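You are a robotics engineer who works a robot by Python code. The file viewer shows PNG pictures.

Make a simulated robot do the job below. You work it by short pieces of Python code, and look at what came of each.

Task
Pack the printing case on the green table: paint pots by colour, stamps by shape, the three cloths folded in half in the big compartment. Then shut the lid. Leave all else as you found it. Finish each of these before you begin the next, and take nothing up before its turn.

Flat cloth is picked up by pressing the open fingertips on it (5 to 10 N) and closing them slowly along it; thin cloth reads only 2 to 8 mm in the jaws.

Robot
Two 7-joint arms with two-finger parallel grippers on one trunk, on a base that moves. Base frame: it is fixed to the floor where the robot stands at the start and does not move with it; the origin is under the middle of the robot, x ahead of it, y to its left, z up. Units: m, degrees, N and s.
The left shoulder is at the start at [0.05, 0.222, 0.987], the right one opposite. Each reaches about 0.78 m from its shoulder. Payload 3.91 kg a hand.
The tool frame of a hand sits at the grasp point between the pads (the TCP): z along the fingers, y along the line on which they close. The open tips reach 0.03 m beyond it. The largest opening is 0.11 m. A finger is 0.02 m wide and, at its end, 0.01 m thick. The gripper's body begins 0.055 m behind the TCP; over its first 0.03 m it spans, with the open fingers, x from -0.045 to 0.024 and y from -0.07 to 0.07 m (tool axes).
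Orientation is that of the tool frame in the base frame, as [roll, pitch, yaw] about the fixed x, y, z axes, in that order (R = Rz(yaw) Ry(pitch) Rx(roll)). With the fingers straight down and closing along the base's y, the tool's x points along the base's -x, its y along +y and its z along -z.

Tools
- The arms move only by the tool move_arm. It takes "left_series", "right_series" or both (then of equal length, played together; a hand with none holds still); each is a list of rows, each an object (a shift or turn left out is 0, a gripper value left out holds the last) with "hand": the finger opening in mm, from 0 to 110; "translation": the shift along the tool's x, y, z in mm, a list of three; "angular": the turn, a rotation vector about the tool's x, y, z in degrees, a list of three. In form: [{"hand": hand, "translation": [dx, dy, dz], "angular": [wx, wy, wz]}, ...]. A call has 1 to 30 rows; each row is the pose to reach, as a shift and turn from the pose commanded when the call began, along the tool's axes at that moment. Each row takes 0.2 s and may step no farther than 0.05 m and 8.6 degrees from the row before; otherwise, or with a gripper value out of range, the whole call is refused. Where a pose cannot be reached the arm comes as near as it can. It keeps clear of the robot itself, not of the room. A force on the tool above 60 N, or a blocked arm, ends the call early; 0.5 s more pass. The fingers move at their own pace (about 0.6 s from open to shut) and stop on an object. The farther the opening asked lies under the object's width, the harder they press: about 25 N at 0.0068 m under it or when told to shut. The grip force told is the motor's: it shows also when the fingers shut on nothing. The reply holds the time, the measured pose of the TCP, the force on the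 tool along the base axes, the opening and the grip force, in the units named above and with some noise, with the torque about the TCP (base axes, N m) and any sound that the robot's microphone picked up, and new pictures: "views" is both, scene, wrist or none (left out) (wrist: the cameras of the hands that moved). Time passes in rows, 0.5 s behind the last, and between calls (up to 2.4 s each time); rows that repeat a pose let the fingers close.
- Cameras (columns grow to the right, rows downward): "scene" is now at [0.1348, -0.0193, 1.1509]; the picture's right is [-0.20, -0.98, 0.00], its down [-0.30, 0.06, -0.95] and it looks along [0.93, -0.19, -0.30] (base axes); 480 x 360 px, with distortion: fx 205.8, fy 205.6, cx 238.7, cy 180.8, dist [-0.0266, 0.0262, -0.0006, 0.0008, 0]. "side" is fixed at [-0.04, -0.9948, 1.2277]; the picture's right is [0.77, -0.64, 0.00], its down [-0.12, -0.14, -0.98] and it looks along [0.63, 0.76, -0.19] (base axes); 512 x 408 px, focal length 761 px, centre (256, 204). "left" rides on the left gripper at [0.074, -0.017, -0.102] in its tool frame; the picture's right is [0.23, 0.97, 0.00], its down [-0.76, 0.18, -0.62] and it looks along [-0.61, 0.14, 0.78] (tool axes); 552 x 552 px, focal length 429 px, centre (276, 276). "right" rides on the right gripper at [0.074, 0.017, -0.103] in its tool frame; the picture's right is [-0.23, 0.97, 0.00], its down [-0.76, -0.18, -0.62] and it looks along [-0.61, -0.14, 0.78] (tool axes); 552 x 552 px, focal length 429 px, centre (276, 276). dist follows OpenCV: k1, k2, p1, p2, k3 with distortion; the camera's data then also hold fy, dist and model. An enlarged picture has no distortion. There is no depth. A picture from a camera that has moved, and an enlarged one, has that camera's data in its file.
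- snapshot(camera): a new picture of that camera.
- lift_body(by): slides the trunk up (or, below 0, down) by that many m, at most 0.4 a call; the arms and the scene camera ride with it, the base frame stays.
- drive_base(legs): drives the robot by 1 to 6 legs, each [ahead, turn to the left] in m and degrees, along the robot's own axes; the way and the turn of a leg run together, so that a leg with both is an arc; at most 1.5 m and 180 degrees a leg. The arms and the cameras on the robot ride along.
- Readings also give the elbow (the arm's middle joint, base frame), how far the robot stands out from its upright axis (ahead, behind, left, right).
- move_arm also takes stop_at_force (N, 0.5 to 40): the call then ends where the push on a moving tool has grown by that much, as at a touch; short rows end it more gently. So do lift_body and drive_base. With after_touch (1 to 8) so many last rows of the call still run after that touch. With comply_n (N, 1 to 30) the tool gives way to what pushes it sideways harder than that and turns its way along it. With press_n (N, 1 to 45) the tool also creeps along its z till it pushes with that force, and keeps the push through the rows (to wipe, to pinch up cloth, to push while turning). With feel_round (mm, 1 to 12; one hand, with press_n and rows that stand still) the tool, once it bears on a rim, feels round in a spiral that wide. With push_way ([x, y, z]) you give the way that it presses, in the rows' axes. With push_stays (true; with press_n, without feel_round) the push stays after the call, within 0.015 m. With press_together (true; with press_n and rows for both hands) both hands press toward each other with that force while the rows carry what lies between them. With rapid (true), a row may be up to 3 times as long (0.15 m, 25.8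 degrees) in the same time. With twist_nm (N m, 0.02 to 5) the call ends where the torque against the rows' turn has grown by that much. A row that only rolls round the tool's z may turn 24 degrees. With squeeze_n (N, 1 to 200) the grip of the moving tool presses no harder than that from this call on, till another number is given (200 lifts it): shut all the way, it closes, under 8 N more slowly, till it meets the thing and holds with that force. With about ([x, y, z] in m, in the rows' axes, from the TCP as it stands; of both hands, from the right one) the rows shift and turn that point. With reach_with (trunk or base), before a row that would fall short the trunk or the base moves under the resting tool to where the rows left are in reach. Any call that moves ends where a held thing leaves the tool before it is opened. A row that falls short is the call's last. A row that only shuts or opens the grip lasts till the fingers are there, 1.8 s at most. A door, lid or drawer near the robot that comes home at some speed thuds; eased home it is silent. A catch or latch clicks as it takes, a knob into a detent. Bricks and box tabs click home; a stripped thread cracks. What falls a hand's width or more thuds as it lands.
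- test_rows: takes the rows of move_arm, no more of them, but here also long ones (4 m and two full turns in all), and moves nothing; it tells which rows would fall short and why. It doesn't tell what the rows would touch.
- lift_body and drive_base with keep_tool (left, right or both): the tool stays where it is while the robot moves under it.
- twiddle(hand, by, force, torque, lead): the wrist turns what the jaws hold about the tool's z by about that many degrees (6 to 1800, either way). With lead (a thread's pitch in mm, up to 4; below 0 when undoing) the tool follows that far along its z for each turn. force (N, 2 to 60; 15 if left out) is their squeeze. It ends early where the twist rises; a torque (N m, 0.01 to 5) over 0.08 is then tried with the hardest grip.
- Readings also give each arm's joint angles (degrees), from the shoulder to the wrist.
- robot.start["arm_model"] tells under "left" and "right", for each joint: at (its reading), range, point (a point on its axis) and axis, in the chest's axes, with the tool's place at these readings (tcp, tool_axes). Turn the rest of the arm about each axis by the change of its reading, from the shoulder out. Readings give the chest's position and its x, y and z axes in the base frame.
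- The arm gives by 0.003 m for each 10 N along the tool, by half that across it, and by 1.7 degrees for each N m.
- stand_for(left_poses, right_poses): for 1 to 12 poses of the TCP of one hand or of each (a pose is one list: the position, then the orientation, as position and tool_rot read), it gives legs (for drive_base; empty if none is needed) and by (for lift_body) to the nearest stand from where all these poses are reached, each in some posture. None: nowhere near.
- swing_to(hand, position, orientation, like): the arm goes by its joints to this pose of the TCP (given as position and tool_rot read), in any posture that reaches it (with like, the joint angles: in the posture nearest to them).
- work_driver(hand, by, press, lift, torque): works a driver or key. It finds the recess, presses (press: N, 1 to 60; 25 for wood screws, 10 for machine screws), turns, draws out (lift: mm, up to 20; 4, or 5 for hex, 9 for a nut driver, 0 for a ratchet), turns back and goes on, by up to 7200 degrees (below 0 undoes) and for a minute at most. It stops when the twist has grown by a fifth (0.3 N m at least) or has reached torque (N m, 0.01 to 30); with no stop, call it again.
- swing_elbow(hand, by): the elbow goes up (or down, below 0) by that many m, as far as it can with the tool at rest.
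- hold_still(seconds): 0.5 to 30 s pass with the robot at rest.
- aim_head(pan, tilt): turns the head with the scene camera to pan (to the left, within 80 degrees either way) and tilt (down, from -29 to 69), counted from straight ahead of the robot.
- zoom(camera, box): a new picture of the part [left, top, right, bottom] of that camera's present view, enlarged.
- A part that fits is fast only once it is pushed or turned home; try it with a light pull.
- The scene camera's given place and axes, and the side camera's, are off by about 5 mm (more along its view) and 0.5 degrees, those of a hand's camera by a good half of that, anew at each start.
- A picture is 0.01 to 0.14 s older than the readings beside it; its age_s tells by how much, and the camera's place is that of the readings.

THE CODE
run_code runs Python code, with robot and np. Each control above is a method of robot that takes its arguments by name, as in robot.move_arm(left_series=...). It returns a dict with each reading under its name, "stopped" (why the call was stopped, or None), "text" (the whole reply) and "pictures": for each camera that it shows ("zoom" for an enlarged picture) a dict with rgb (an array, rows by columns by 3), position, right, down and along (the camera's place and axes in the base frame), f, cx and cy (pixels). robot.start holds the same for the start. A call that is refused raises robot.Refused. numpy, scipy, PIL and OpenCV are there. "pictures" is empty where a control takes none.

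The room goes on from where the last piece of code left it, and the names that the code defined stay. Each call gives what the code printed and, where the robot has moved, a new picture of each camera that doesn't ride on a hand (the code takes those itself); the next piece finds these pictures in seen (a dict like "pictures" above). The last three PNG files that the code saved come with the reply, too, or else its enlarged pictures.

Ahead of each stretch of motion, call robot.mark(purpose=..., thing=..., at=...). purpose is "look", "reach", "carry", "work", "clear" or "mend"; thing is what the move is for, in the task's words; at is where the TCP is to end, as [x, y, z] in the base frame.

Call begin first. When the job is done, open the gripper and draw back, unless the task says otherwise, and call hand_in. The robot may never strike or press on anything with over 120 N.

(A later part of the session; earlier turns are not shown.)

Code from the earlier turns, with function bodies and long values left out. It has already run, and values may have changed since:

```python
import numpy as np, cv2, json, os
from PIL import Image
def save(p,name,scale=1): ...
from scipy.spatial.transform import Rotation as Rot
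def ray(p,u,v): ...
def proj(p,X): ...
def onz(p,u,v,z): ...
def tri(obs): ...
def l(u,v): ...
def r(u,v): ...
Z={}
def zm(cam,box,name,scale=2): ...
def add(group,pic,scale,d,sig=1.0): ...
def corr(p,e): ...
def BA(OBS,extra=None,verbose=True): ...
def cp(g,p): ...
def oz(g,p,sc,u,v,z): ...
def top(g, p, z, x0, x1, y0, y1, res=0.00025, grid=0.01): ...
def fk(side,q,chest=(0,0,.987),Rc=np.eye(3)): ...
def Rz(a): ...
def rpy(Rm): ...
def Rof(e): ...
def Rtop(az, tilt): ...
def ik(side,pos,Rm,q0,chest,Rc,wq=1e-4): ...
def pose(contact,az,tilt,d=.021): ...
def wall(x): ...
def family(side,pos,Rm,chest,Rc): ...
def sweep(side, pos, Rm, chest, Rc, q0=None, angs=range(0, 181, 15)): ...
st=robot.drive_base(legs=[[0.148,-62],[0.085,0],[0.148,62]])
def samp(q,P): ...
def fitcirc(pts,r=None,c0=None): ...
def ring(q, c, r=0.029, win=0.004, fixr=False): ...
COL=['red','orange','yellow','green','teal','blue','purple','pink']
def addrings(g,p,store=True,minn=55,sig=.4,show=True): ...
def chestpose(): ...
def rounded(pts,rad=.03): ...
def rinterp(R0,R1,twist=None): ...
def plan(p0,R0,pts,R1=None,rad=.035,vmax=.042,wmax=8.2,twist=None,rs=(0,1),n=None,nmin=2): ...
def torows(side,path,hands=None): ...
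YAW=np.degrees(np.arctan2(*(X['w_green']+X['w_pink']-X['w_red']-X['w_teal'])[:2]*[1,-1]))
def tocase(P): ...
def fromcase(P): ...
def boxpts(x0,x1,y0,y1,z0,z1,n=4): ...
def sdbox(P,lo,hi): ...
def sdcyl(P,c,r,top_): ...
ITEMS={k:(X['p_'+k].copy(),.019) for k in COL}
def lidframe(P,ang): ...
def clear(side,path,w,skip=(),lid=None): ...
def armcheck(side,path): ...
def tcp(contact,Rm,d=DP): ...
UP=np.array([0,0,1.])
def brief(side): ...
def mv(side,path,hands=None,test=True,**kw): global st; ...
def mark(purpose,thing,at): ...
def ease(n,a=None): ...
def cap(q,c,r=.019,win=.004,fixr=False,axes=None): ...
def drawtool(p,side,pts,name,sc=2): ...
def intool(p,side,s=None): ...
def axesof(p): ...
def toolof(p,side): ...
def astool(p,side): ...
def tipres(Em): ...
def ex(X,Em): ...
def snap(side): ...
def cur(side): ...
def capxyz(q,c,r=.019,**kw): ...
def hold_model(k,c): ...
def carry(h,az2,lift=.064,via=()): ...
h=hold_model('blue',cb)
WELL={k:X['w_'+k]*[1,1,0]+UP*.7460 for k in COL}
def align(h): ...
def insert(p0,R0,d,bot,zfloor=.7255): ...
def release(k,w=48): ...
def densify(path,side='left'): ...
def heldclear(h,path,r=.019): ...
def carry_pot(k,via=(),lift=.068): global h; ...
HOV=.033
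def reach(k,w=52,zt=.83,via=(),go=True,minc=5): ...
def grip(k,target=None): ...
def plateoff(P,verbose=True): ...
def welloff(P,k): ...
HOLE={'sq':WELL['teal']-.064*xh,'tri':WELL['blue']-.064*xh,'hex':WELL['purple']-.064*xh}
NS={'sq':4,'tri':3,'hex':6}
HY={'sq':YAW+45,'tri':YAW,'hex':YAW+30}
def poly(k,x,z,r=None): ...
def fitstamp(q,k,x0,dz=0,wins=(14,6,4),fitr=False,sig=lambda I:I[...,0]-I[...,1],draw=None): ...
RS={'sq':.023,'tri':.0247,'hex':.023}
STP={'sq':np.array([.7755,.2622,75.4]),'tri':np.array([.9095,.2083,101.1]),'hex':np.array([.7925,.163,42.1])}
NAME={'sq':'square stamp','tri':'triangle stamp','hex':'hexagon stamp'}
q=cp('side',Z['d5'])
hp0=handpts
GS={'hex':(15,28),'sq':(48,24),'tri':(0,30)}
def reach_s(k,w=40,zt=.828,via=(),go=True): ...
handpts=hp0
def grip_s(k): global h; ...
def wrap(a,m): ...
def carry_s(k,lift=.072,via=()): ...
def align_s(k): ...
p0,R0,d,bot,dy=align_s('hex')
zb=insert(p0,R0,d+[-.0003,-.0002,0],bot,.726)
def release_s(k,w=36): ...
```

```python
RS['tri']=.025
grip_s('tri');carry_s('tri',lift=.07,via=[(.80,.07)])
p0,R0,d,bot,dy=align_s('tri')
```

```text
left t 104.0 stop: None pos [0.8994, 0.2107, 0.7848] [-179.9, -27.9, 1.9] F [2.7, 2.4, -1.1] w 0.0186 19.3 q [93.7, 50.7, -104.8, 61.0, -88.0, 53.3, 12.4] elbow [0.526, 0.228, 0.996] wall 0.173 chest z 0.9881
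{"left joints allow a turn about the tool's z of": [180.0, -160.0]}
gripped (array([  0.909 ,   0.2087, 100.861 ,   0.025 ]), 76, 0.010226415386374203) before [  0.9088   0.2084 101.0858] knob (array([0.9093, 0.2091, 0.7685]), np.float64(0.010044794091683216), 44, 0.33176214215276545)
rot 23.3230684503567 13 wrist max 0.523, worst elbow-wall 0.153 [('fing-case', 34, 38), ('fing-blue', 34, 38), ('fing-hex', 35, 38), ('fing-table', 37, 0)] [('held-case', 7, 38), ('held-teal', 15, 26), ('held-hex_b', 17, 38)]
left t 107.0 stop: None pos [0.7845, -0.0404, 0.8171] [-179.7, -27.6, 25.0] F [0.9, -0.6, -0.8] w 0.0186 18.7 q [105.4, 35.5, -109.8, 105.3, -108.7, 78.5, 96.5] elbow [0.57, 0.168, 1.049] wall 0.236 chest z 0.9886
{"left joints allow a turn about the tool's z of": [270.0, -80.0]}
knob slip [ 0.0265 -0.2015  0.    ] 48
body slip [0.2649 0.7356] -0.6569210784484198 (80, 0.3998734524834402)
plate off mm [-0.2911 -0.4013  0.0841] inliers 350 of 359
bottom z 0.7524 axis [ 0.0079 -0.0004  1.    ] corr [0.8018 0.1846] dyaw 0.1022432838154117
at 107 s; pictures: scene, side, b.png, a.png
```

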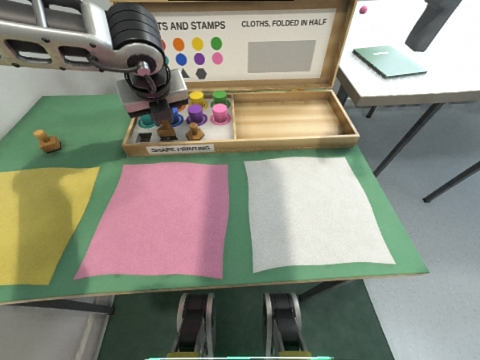

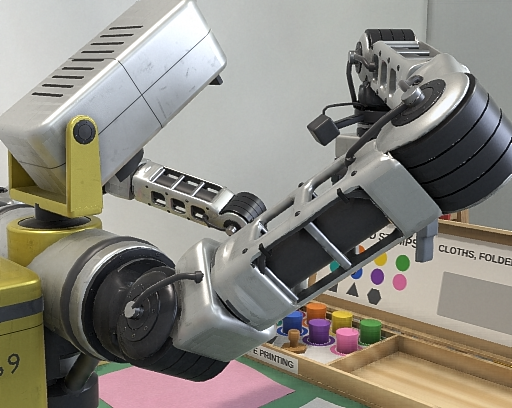

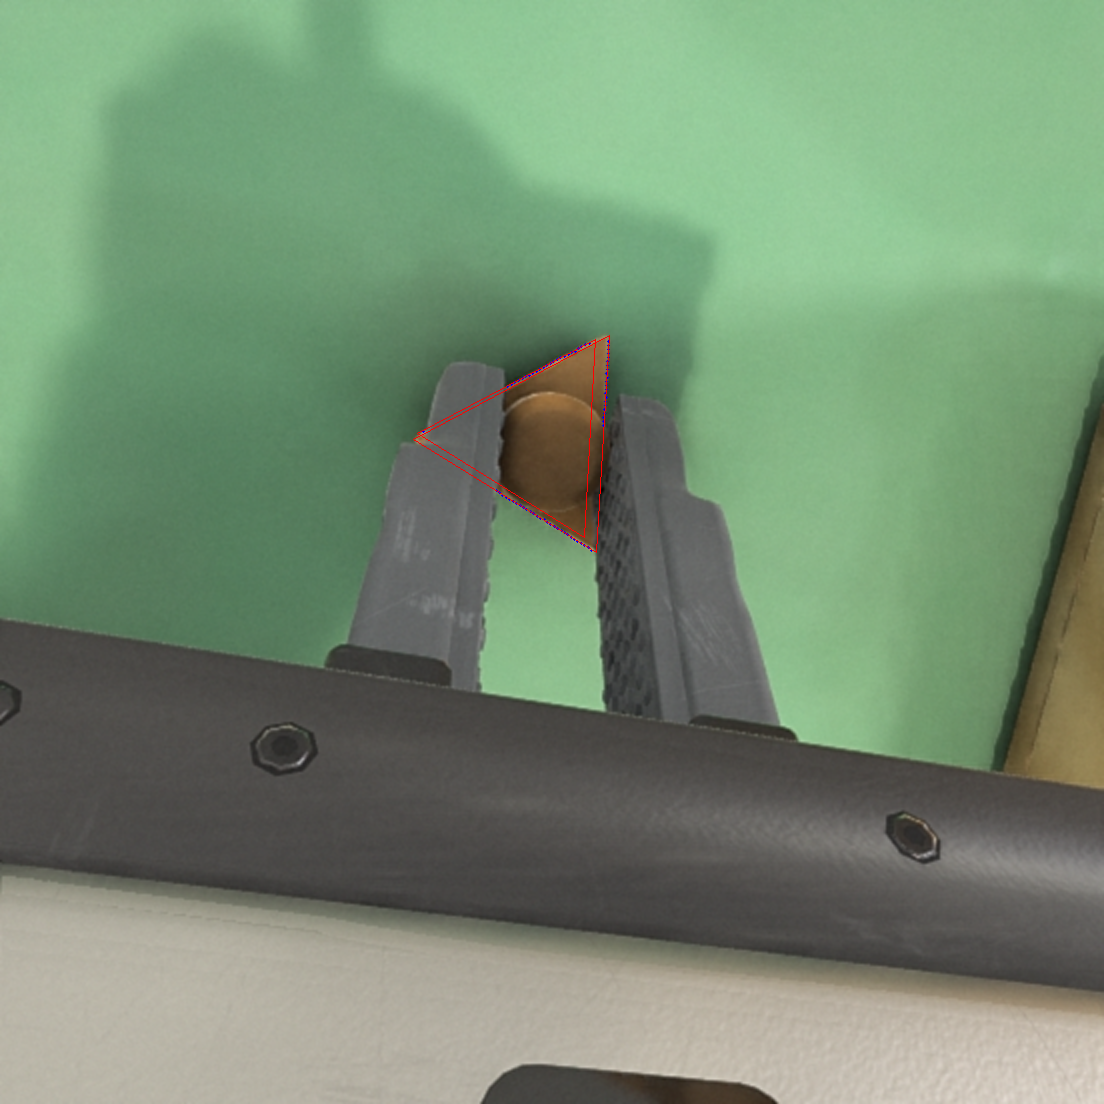

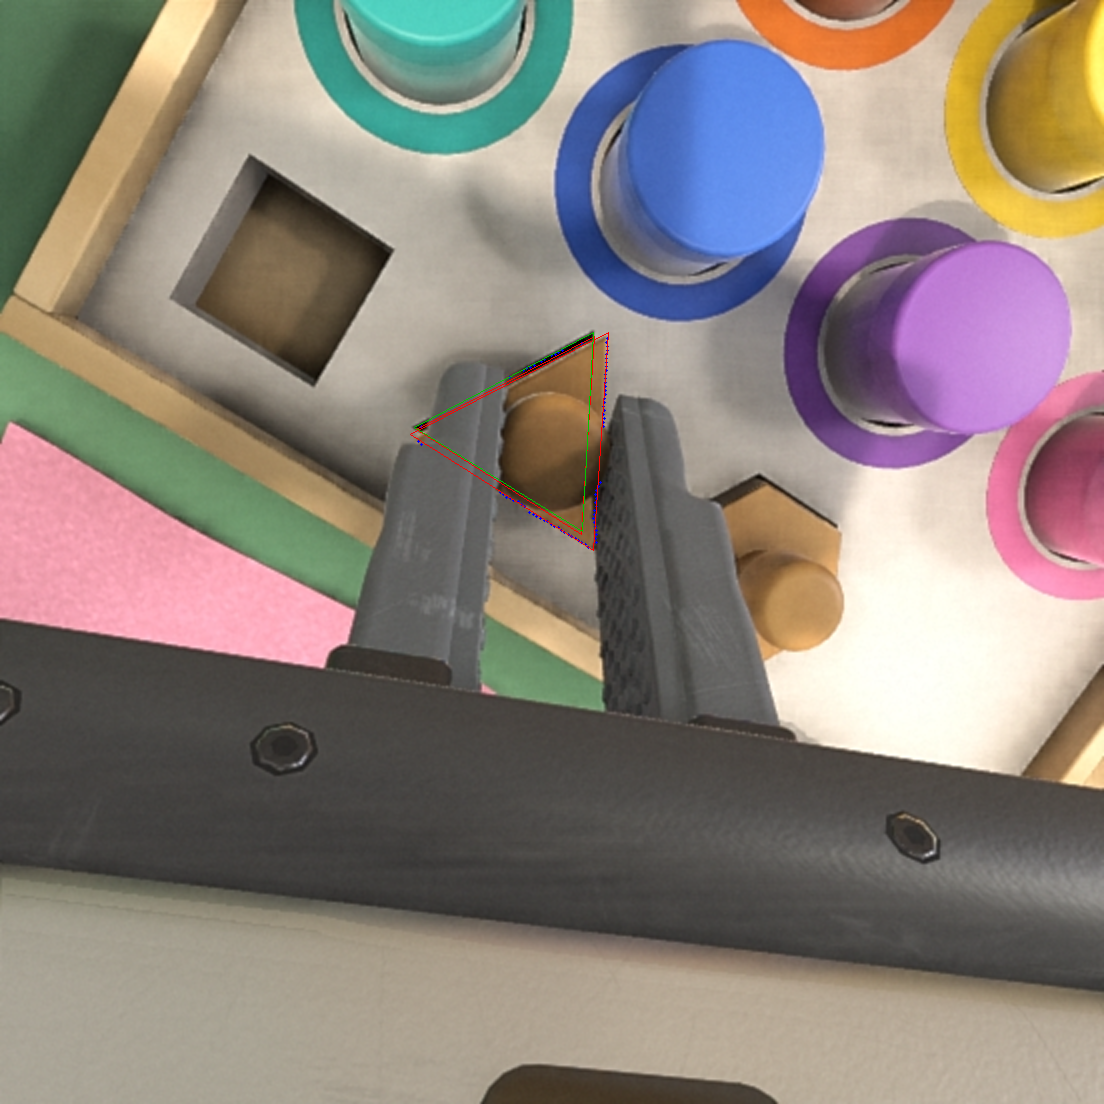

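```python
zb=insert(p0,R0,d+[-.0004,-.0001,0],bot,.726)
assert zb<.7295
release_s('tri')
for g in [(48,24),(55,20),(60,22),(50,12)]:
    GS['sq']=g;reach_s('sq',zt=.83,go=False)
```

```text
left t 109.0 stop: stopped in row 6 (left hand): the force on the tool changed by as much as was asked; the commanded pose now lies on the row's line, as far along as the tool got pos [0.785, -0.0405, 0.7925] [-179.7, -27.6, 25.0] F [3.0, 1.8, 1.2] w 0.0185 19.0 q [102.5, 35.1, -111.0, 104.9, -111.8, 76.8, 98.1] elbow [0.573, 0.167, 1.037] wall 0.237 chest z 0.9885
{"left joints allow a turn about the tool's z of": [270.0, -80.0], 'stopped in row 6 (left hand)': "the force on the tool changed by as much as was asked; the commanded pose now lies on the row's line, as far along as the tool got"}
went down mm 24.7134177948356 bottom z 0.7276728312145372
left t 109.5 stop: None pos [0.7849, -0.0399, 0.7924] [-179.7, -27.6, 25.0] F [3.2, 0.6, 0.0] w 0.0355 0.0 q [102.5, 35.3, -111.0, 105.0, -111.8, 76.7, 98.0] elbow [0.573, 0.167, 1.037] wall 0.237 chest z 0.9885
{"left joints allow a turn about the tool's z of": [270.0, -80.0]}
12 wrist max 0.437, worst elbow-wall 0.115 [('fing-sq_b', 9, 31), ('fing-sq', 10, 30), ('fing-tri', 11, 0), ('fing-hex', 32, 0)]
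12 wrist max 0.453, worst elbow-wall 0.121 [('fing-sq_b', 9, 31), ('fing-sq', 10, 31), ('fing-tri', 11, 0), ('fing-hex', 32, 0)]
12 wrist max 0.451, worst elbow-wall 0.123 [('fing-sq_b', 9, 31), ('fing-sq', 9, 30), ('fing-tri', 11, 0), ('fing-hex', 32, 0)]
12 wrist max 0.476, worst elbow-wall 0.125 [('fing-sq', 10, 31), ('fing-sq_b', 10, 31), ('fing-tri', 11, 0), ('fing-hex', 32, 0)]
at 110 s; pictures: scene, side
```

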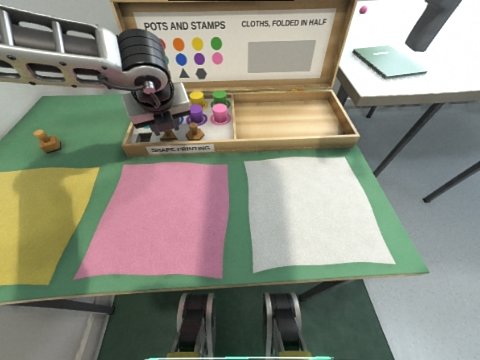

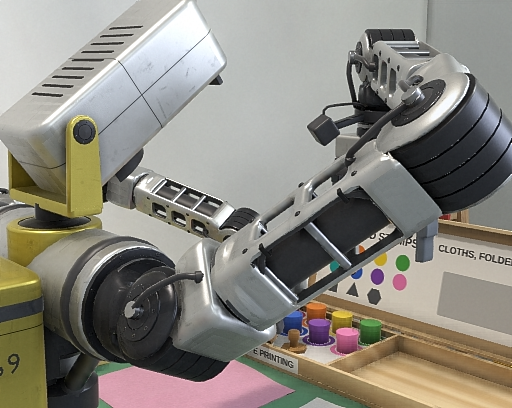

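```python
GS['sq']=(54,22);reach_s('sq',zt=.83)
p1,R1=cur('left');e=R1.T@(np.r_[STP['sq'][:2],.7645]-p1);assert abs(e[0])<.006 and abs(e[1])<.005
RS['sq']=.0232
grip_s('sq');carry_s('sq',lift=.062)
p0,R0,d,bot,dy=align_s('sq')
```

```text
12 wrist max 0.446, worst elbow-wall 0.119 [('fing-sq_b', 9, 31), ('fing-sq', 10, 30), ('fing-tri', 11, 0), ('fing-hex', 32, 0)]
left t 112.4 stop: None pos [0.7696, 0.258, 0.7854] [-180.0, -21.9, 54.1] F [0.1, 1.6, -0.2] w 0.0395 0.0 q [104.2, 66.7, -114.0, 88.7, -106.0, 73.8, 78.3] elbow [0.454, 0.274, 1.013] wall 0.121 chest z 0.9884
{"left joints allow a turn about the tool's z of": [250.0, -90.0]}
(array([ 0.776 ,  0.2624, 75.1331,  0.0235]), 152, 0.2448339482755899)
knob in tool [ 0.1597  0.9288 22.5972]
left t 113.4 stop: None pos [0.7698, 0.2577, 0.7859] [180.0, -22.0, 54.1] F [1.5, 2.7, -1.0] w 0.0186 19.0 q [104.2, 66.7, -114.0, 88.8, -106.0, 73.8, 78.3] elbow [0.454, 0.274, 1.013] wall 0.121 chest z 0.9883
{"left joints allow a turn about the tool's z of": [250.0, -90.0]}
gripped (array([ 0.7757,  0.2628, 75.1164,  0.0232]), 80, 0.3114226987177818) before [ 0.776   0.2624 75.1331] knob (array([0.7755, 0.2631, 0.7685]), np.float64(0.010011605965339886), 49, 0.2187582025396737)
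rot -25.93236621458614 11 wrist max 0.446, worst elbow-wall 0.119 [('fing-case', 34, 32), ('fing-teal', 34, 32), ('fing-tri', 34, 32), ('fing-table', 38, 0)] [('held-case', 8, 32), ('held-tri_b', 18, 32), ('held-teal', 24, 29)]
left t 116.1 stop: None pos [0.7804, 0.023, 0.8171] [-179.8, -22.1, 28.2] F [2.5, 0.1, 0.8] w 0.0185 19.1 q [105.5, 45.6, -109.2, 104.4, -103.9, 78.1, 87.5] elbow [0.538, 0.209, 1.042] wall 0.193 chest z 0.9888
{"left joints allow a turn about the tool's z of": [260.0, -90.0]}
knob slip [-0.0065  0.1527 -0.    ] 46
body slip [0.7292 0.1374] -0.16679299840640027 (54, 0.1247710656714787)
plate off mm [-0.6833 -0.6633  0.3319] inliers 258 of 290
bottom z 0.7513 axis [-0.0018 -0.0053  1.    ] corr [0.3586 0.1613] dyaw -0.11724894375064565
at 116 s; pictures: scene, side, b.png, a.png
```

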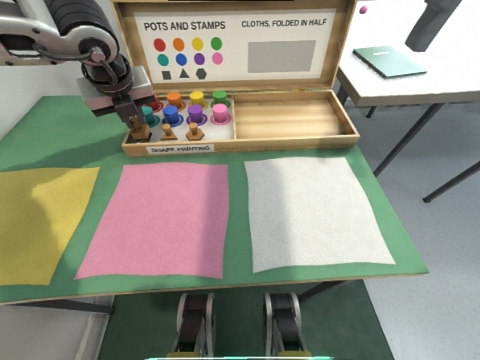

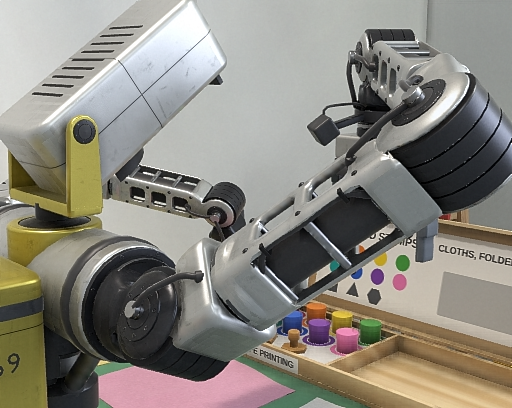

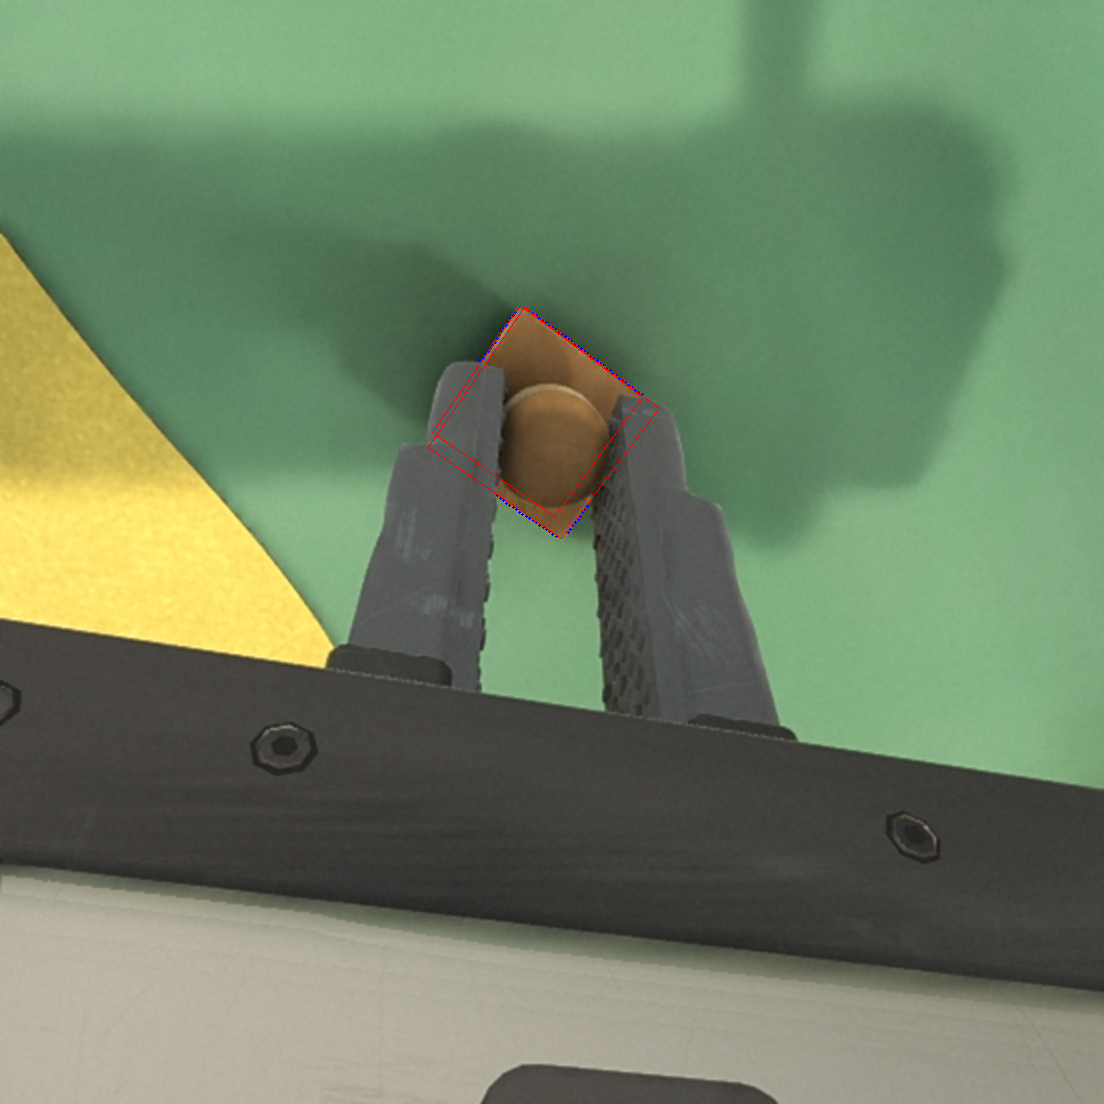

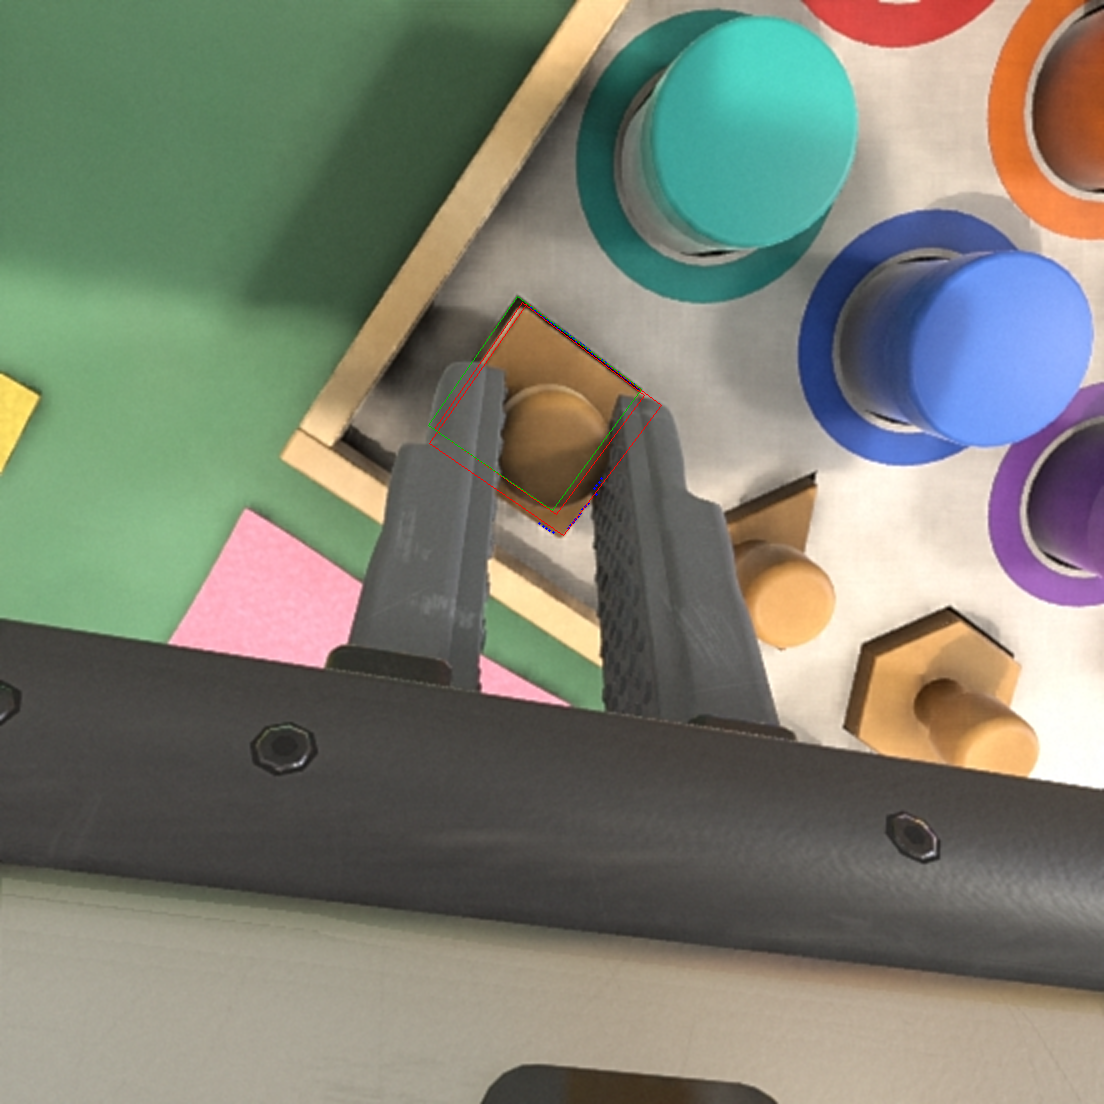

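```python
zb=insert(p0,R0,d+[-.0003,0,0],bot,.726)
assert zb<.7295
release_s('sq',34)
SC=robot.snapshot(camera='scene')['pictures']['scene']
Image.fromarray(top('scene',SC,.721,.42,1.02,-.56,.42,.0008)).save('a.png')
zm('side',[250,285,400,385],'d6',2.5)
```

```text
left t 117.6 stop: None pos [0.7805, 0.0232, 0.7934] [-179.8, -22.4, 28.3] F [0.3, 0.9, 6.3] w 0.0186 19.0 q [102.6, 45.4, -110.2, 104.2, -107.0, 75.9, 89.0] elbow [0.541, 0.209, 1.031] wall 0.193 chest z 0.989
{"left joints allow a turn about the tool's z of": [260.0, -80.0]}
went down mm 23.803264937687807 bottom z 0.727540205885818
left t 118.5 stop: None pos [0.7804, 0.0232, 0.7933] [-179.8, -22.4, 28.3] F [1.3, 0.5, -0.2] w 0.0335 0.0 q [102.6, 45.4, -110.1, 104.4, -107.0, 76.0, 89.1] elbow [0.541, 0.209, 1.031] wall 0.193 chest z 0.9888
{"left joints allow a turn about the tool's z of": [260.0, -80.0]}
d6 (408, 512, 3) 2598.7
at 119 s; pictures: scene, side, a.png, d6.png
```

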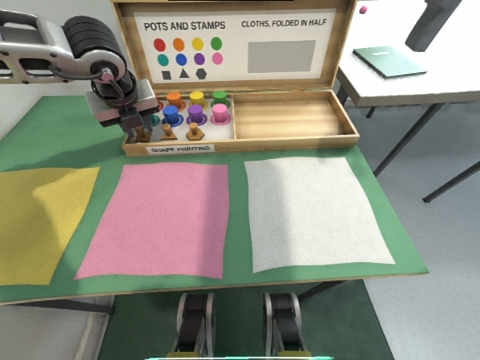

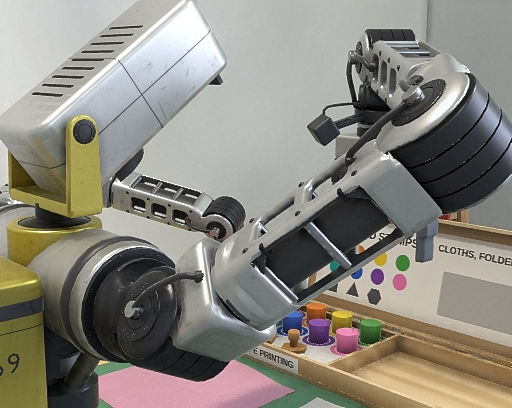

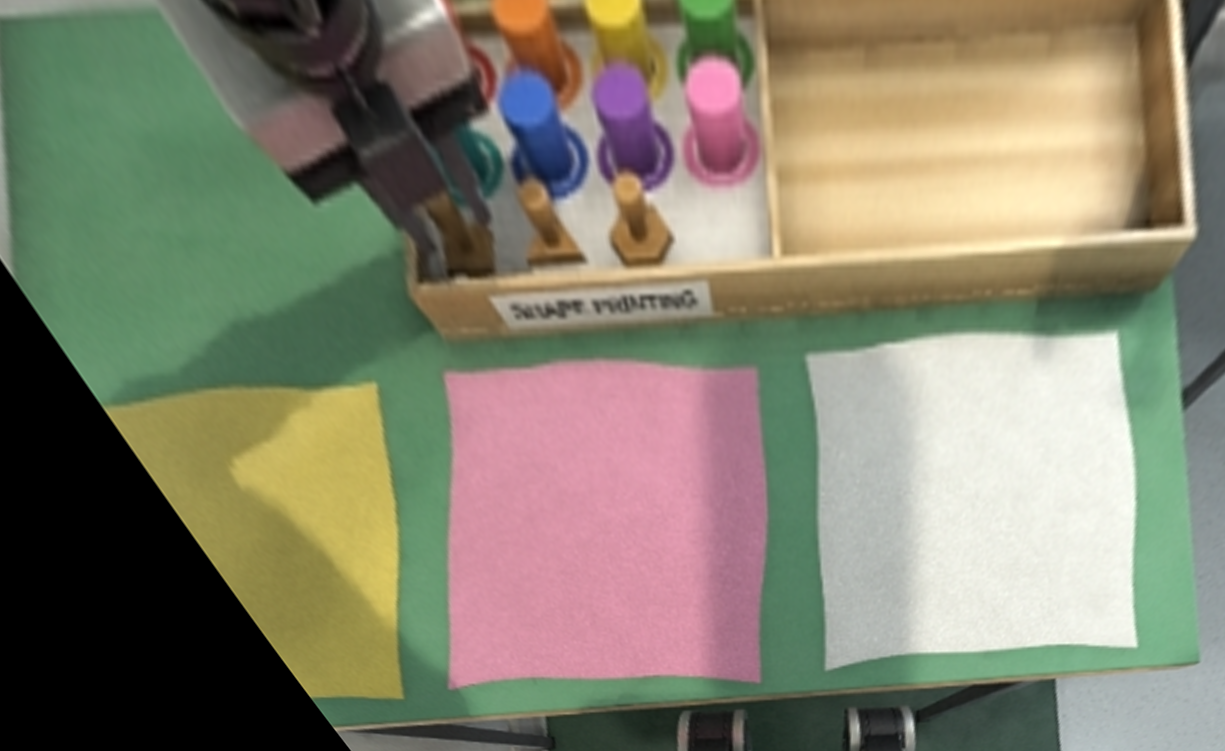

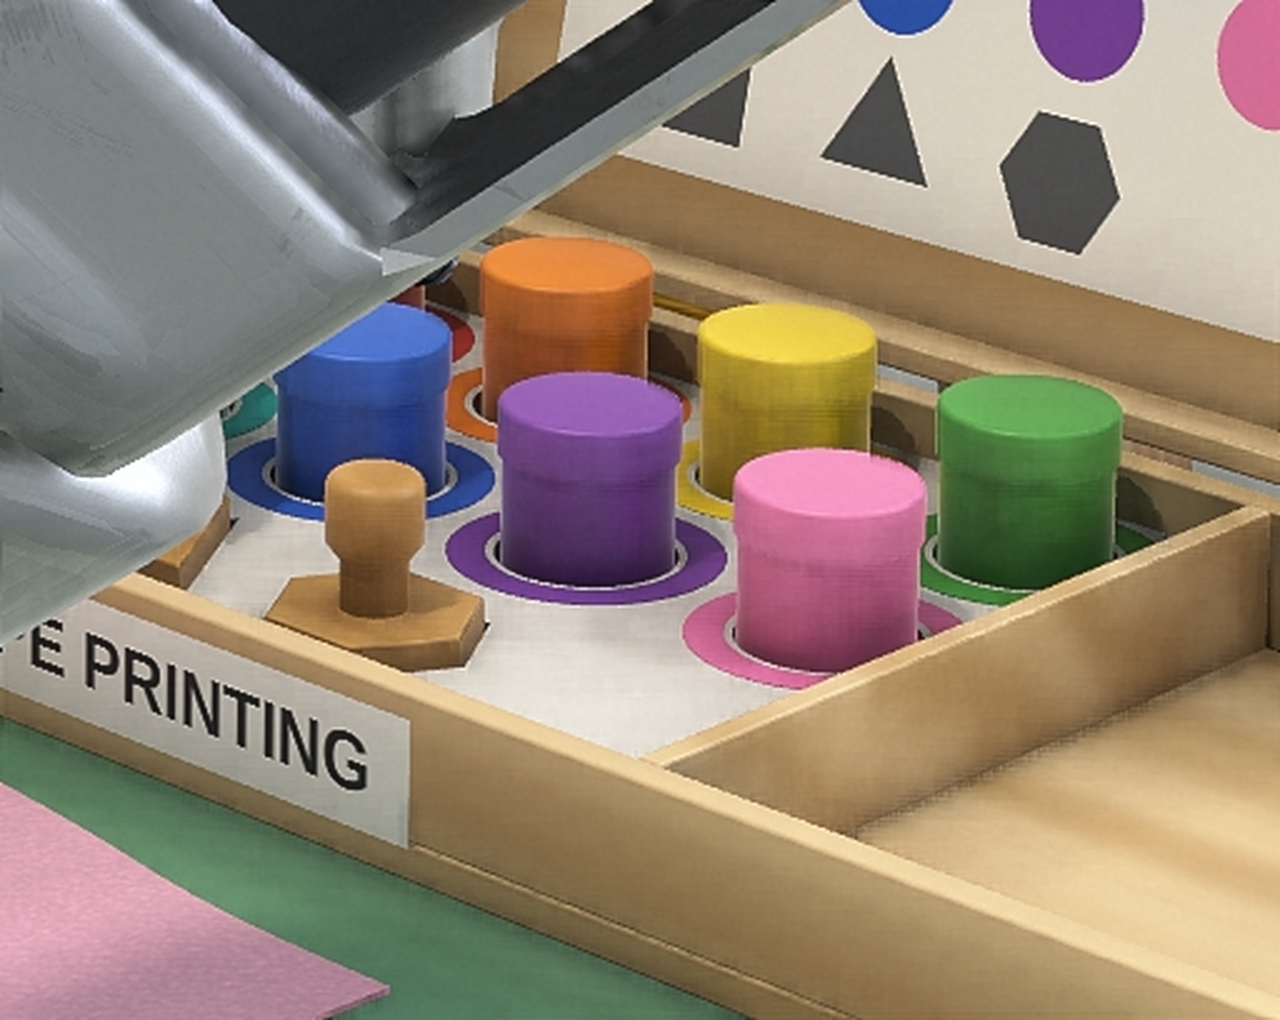

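```python
for k in COL:ITEMS[k]=(WELL[k]*[1,1,0]+UP*.777,.019)
def outline(g,p,kind,box,z=.7215,res=.0005):
    x0,x1,y0,y1=box;T=top(g,p,z,x0,x1,y0,y1,res).astype(float);r_,g_,b_=T.transpose(2,0,1);s_=T.sum(-1)+1
    m=((r_-g_)/s_>-.045)&(s_>150)
    m=cv2.morphologyEx(m.astype(np.uint8),cv2.MORPH_OPEN,np.ones((5,5)));n,lab=cv2.connectedComponents(m)
    m=(lab==lab[m.shape[0]//2,m.shape[1]//2]).astype(np.uint8)
    c_=max(cv2.findContours(m,cv2.RETR_EXTERNAL,cv2.CHAIN_APPROX_NONE)[0],key=len)[:,0]
    return np.stack([x1-c_[:,1]*res,y1-c_[:,0]*res],1)
def midline(O,inset=.025):
    c_=O.mean(0);cs=[O[np.argmax((O-c_)@v)] for v in([-1,1],[1,1],[1,-1],[-1,-1])] # nl fl fr nr
    u=(cs[1]-cs[0]+cs[2]-cs[3]);u/=np.linalg.norm(u);v=np.array([-u[1],u[0]]);U=(O-c_)@u;V=(O-c_)@v
    mid=abs(U)<.01;vl,vr=V[mid].max(),V[mid].min();out=[]
    for vv in(vl-inset,vr+inset):
        m=abs(V-vv)<.012;a,b=U[m&(U>0)].mean(),U[m&(U<0)].mean();out.append((c_+u*(a+b)/2+v*vv,a-b))
    m=abs(V-(vl+vr)/2)<.02;bow=(U[m&(U>0)].mean()+U[m&(U<0)].mean())/2-((out[0][0]+out[1][0])/2-c_)@u
    return out,np.degrees(np.arctan2(u[1],u[0])),np.array(cs),vl-vr,bow
Z['s7p']=robot.zoom(camera='scene',box=[65,150,245,290])['pictures']['zoom'];Z['s7w']=robot.zoom(camera='scene',box=[230,145,410,285])['pictures']['zoom']
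for nm,g,p,box in(('pink','scene',Z['s7p'],(.455,.74,-.205,.08)),('pink','scene',Z['s2_p'],(.455,.74,-.205,.08)),('white','scene',Z['s7w'],(.47,.765,-.505,-.21)),('white','scene',Z['s2_w'],(.47,.765,-.505,-.21)),('yellow','scene',Z['s2_y'],(.428,.73,.085,.38))):
    print(nm,midline(outline(g,p,nm,box)))
```

```text
pink ([(array([0.5987, 0.0366]), np.float64(0.25016864829201263)), (array([ 0.601 , -0.1686]), np.float64(0.250835275657388))], np.float64(0.6221409717931963), array([[ 0.4695,  0.062 ],
       [ 0.7235,  0.065 ],
       [ 0.7265, -0.185 ],
       [ 0.474 , -0.1875]]), np.float64(0.2552238475459467), np.float64(0.005105948976672087))
pink ([(array([0.5991, 0.0361]), np.float64(0.2510748542989956)), (array([ 0.6014, -0.1691]), np.float64(0.2516477374562492))], np.float64(0.6196941975211167), array([[ 0.469 ,  0.0615],
       [ 0.725 ,  0.064 ],
       [ 0.7275, -0.1855],
       [ 0.475 , -0.1885]]), np.float64(0.2552230261160068), np.float64(0.005022102077632741))
white ([(array([ 0.6149, -0.2588]), np.float64(0.24822908103412408)), (array([ 0.628 , -0.4629]), np.float64(0.24970026815717))], np.float64(3.583425875612547), array([[ 0.485 , -0.24  ],
       [ 0.7365, -0.225 ],
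       [ 0.7545, -0.4725],
       [ 0.503 , -0.489 ]]), np.float64(0.25453566400452643), np.float64(0.0050898098032721405))
white ([(array([ 0.6155, -0.2589]), np.float64(0.24880660810918986)), (array([ 0.6285, -0.4631]), np.float64(0.25009603443089967))], np.float64(3.409818541740005), array([[ 0.485 , -0.24  ],
       [ 0.7375, -0.2255],
       [ 0.7545, -0.4735],
       [ 0.5035, -0.489 ]]), np.float64(0.2546273683992403), np.float64(0.005112091099681553))
yellow ([(array([0.5704, 0.3304]), np.float64(0.2490698744190674)), (array([0.5872, 0.1258]), np.float64(0.25104407049372957))], np.float64(4.594253331266387), array([[0.44  , 0.3465],
       [0.6915, 0.3665],
       [0.7145, 0.1185],
       [0.462 , 0.098 ]]), np.float64(0.2552086004091012), np.float64(0.005098395920872221))
at 119 s; pictures: 353_zoom.png, 354_zoom.png
```

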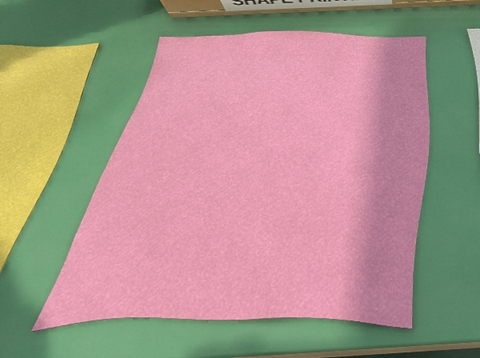

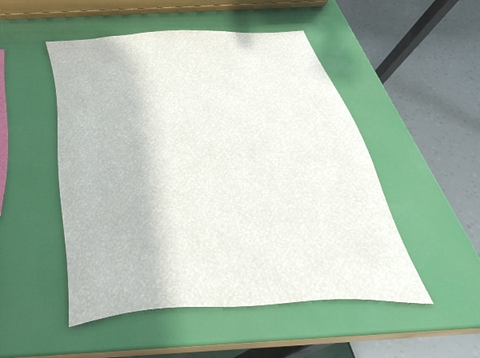

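```python
def told(side):
    p,Rm=toolof(snap(side),side)
    return p+(Rm@[0,-.0013,0] if side=='left' else Rm@[0,.0014,0]),Rm
cur=told
def Ry(a):return Rot.from_euler('y',a,degrees=True).as_matrix()
LEAN={'left':15,'right':15}
def pair(M,psi,beta,sep,lean=None):
    lean=lean or LEAN;out={}
    for s,sg in(('left',1),('right',-1)):
        Rm=Rz(psi)@Ry(-beta)@Rtop(-90*sg,lean[s]);out[s]=(np.array(M)+Rz(psi)@[0,sg*sep/2,0]-Rm[:,2]*.03,Rm)
    return out
def handgap(pl,pr,w=.05):
    from scipy.spatial import cKDTree
    best=(9,0)
    A=np.vstack(list(handpts('left',w))+[boxpts(.06,.108,-.04,.002,-.14,-.09,4)]);B=np.vstack(list(handpts('right',w))+[boxpts(.06,.108,-.002,.04,-.14,-.09,4)])
    for i,(a,b) in enumerate(zip(pl,pr)):
        d=cKDTree(A@a[1].T+a[0]).query(B@b[1].T+b[0])[0].min()
        if d<best[0]:best=(round(d,3),i)
    return best
def mv2(pl,pr,hl=None,hr=None,go=True,test=True,**kw):
    global st
    a=dict(left_series=torows('left',pl,hl),right_series=torows('right',pr,hr))
    if test:
        t=robot.test_rows(**a)['text']
        if 'short' in t:
            if go:raise Exception(t)
            print(t)
    if go:st=robot.move_arm(**a,**kw);brief('left');brief('right')
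def plan2(specs):
    n=max(len(plan(*cur(s),**k)) for s,k in specs.items())
    return [plan(*cur(s),n=n,**specs[s]) for s in('left','right')]
ZT=.7215+.0026
Mp=np.array([.599,-.066,ZT+.005]);PSI=.6;SEP=.19
T=pair(Mp,PSI,0,SEP);pl0=cur('left')[0];pr0=cur('right')[0]
pl,pr=plan2(dict(left=dict(pts=[pl0+UP*.05,T['left'][0]+[.02,0,.085],T['left'][0]],R1=T['left'][1],rad=.04,rs=(.1,.85)),
                 right=dict(pts=[T['right'][0]+[0,-.03,.09],T['right'][0]],R1=T['right'][1],rad=.06,rs=(0,.85))))
print(len(pl),armcheck('left',pl),armcheck('right',pr),handgap(pl,pr),clear('left',densify(pl)[3:],.04),clear('right',pr,.08))
mv2(pl,pr,52,52,go=False)
ch,Rc=chestpose()
for nm,M,ps,be in(('pinch',Mp,PSI,0),('far',fromcase([.175,-.416,.13]),YAW,30),('low',fromcase([.068,-.416,.015]),YAW,35)):
    T2=pair(M,ps,be,SEP)
    for s in T2:
        qq,e=ik(s,*T2[s],np.array([105,45,-112,100,-90,70,0.]),ch,Rc);print(nm,s,qq.round(),round(e,3),armcheck(s,[T2[s]]),clear(s,[T2[s]],.005)[:3])
```

```text
22 wrist max 0.390, worst elbow-wall 0.098 wrist max 0.372, worst elbow-wall 0.528 (np.float64(0.043), 21) [('fing-table', 7, 62), ('fing-sq', 9, 1), ('fing-case', 14, 0), ('fing-sq_b', 19, 0)] [('fing-table', 7, 21), ('body-table', 80, 21), ('body-case', 107, 21), ('fing-case', 108, 21)]
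pinch left [ 103.   77. -115.  130.  -86.   67.  -41.] 0.0 wrist max 0.286, worst elbow-wall 0.098 [('fing-table', 7, 0), ('body-table', 80, 0), ('body-case', 94, 0)]
pinch right [  96.   16. -105.  115.  -93.   61.   10.] 0.0 wrist max 0.347, worst elbow-wall 0.528 [('fing-table', 7, 0), ('body-table', 80, 0), ('body-case', 107, 0)]
far left [ 100.    1. -102.   49.  -88.   58.  -40.] 0.0 wrist max 0.549, worst elbow-wall 0.408 [('fing-lid', 37, 0), ('body-lid', 43, 0), ('fing-green', 89, 0)]
far right [ 98.  37. -96.  60. -79.  59. -75.] 0.0 wrist max 0.526, worst elbow-wall 0.748 [('fing-lid', 37, 0), ('body-lid', 43, 0), ('fing-case', 90, 0)]
low left [  95.   11. -111.   89. -123.   52.    3.] 0.0 wrist max 0.446, worst elbow-wall 0.342 [('fing-table', 6, 0), ('body-case', 13, 0), ('fing-case', 19, 0)]
low right [  98.   57. -115.   99. -102.   35.  -48.] 0.0 wrist max 0.412, worst elbow-wall 0.673 [('fing-table', 6, 0), ('body-case', 15, 0), ('fing-case', 19, 0)]
at 119 s; pictures: scene, side
```

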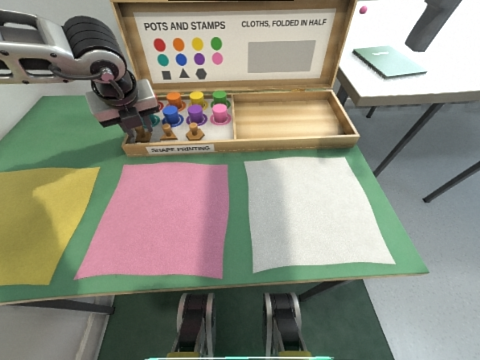

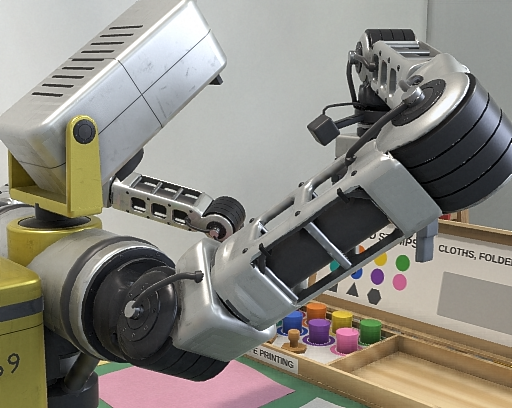

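```python
LEAN={'left':8,'right':21}
def tipz(side,lean):return .7215+.01*np.sin(np.radians(lean))
def pairdown(M2,psi,sep,gap=.005):
    T=pair([M2[0],M2[1],0],psi,0,sep)
    return {s:(T[s][0]+UP*(tipz(s,LEAN[s])+gap),T[s][1]) for s in T}
T=pairdown([.599,-.066],PSI,SEP)
pl,pr=plan2(dict(left=dict(pts=[pl0+UP*.05,T['left'][0]+[.02,0,.085],T['left'][0]],R1=T['left'][1],rad=.04,rs=(.1,.85)),
                 right=dict(pts=[T['right'][0]+[0,-.03,.09],T['right'][0]],R1=T['right'][1],rad=.06,rs=(0,.85))))
print(len(pl),armcheck('left',pl),handgap(pl,pr),clear('left',densify(pl)[3:],.04))
n=len(pl)
mark('reach','pink cloth',T['left'][0])
mv2(pl,pr,[None]*4+[52]*(n-4),list(np.linspace(110,52,n-4))+[52]*4,squeeze_n=200)
save(snap('left'),'a.png',1.3);save(snap('right'),'b.png',1.3)
for s in T:print(s,(cur(s)[0]-T[s][0])*1000)
```

```text
22 wrist max 0.390, worst elbow-wall 0.106 (np.float64(0.044), 21) [('fing-table', 6, 62), ('fing-sq', 9, 1), ('fing-case', 14, 0), ('fing-sq_b', 19, 0)]
left t 123.4 stop: None pos [0.5981, 0.0354, 0.7549] [179.7, -8.2, -89.6] F [1.3, 1.1, -0.3] w 0.0515 0.1 q [100.9, 72.9, -112.3, 130.6, -90.4, 72.3, -34.5] elbow [0.426, 0.286, 1.0] wall 0.107 chest z 0.9876
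{"left joints allow a turn about the tool's z of": [130.0, -200.0], "right joints allow a turn about the tool's z of": [260.0, -180.0]}
right t 123.4 stop: None pos [0.5995, -0.1727, 0.7579] [-179.9, -20.9, 90.5] F [-1.1, 0.3, 1.5] w 0.052 0.2 q [130.7, -2.8, -139.3, 118.4, -50.0, 12.8, -12.6] elbow [0.571, -0.407, 1.17] wall 0.811 chest z 0.9876
{"left joints allow a turn about the tool's z of": [130.0, -200.0], "right joints allow a turn about the tool's z of": [260.0, -180.0]}
left [ 0.0602  1.0711 -2.8674]
right [-1.0202 -0.5039 -0.487 ]
at 123 s; pictures: scene, side, a.png, b.png
```

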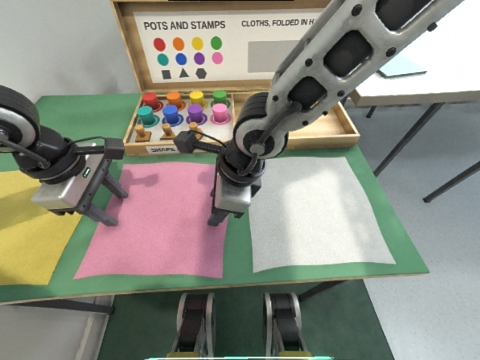

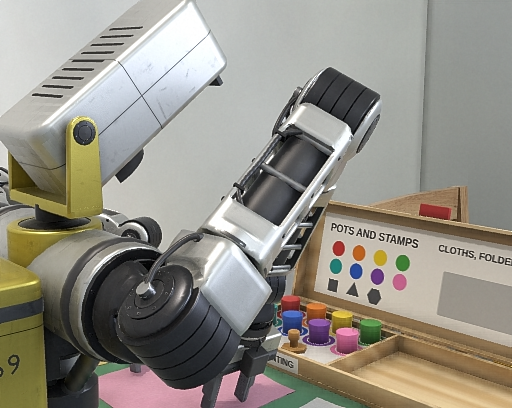

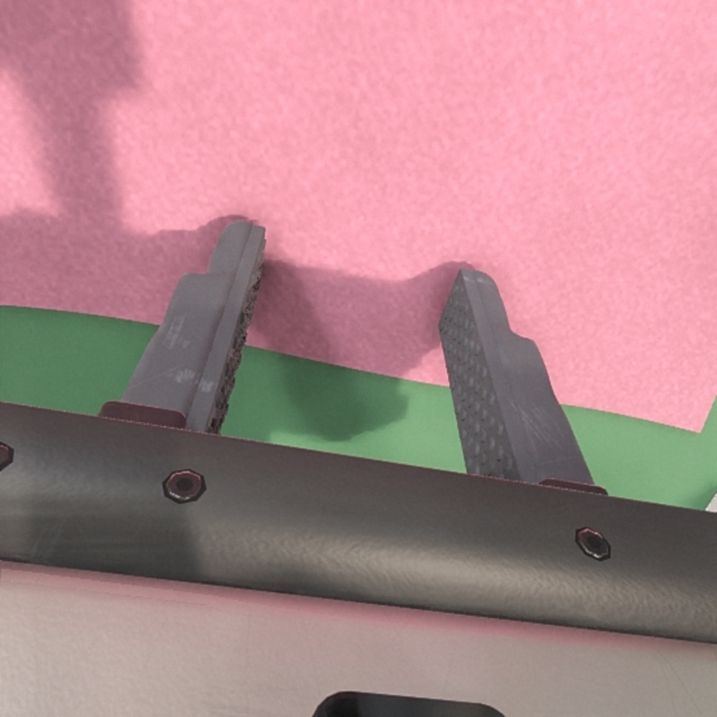

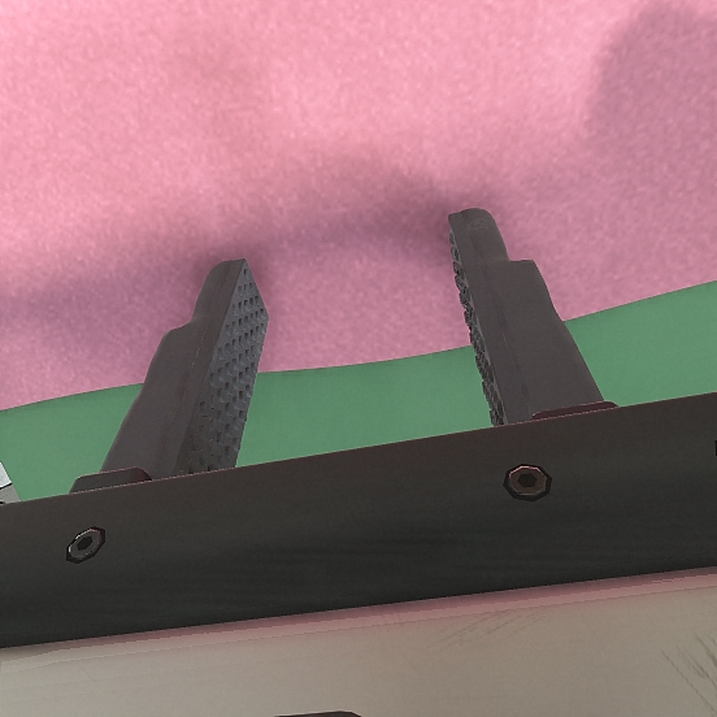

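```python
PL=snap('left');print('near-left corner',onz(cp('left',PL),700.5/1.3,432.5/1.3,.7215),toolof(PL,'left')[0])
def pinch(w0=52,f=7,wait=5):
    global st
    hs=[w0]*wait+list(np.linspace(w0,12,6)[1:])+[0,0]
    rows=[dict(hand=float(x)) for x in hs]
    st=robot.move_arm(left_series=rows,right_series=rows,press_n=f);brief('left');brief('right')
mark('work','pink cloth',T['left'][0]-UP*.005)
pinch()
save(snap('left'),'a.png',1.3);save(snap('right'),'b.png',1.3)
zm('scene',[55,140,275,305],'c')
```

```text
near-left corner [0.4684 0.0615 0.7215] [0.5967 0.0342 0.7547]
left t 131.7 stop: None pos [0.5993, 0.0341, 0.7526] [179.9, -8.0, -89.4] F [1.5, 0.7, 4.9] w 0.0026 5.9 q [100.0, 72.4, -111.9, 130.3, -91.0, 72.0, -33.9] elbow [0.428, 0.286, 0.999] wall 0.107 chest z 0.9877
{"left joints allow a turn about the tool's z of": [130.0, -200.0], "right joints allow a turn about the tool's z of": [260.0, -180.0]}
right t 131.7 stop: None pos [0.5992, -0.1701, 0.7528] [179.7, -21.2, 90.7] F [-1.5, -2.1, 10.0] w 0.0025 10.9 q [130.5, -4.3, -140.1, 118.1, -50.3, 11.1, -12.0] elbow [0.571, -0.399, 1.168] wall 0.803 chest z 0.9877
{"left joints allow a turn about the tool's z of": [130.0, -200.0], "right joints allow a turn about the tool's z of": [260.0, -180.0]}
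c (358, 480, 3) 443.4
at 132 s; pictures: scene, side, a.png, b.png, c.png
```

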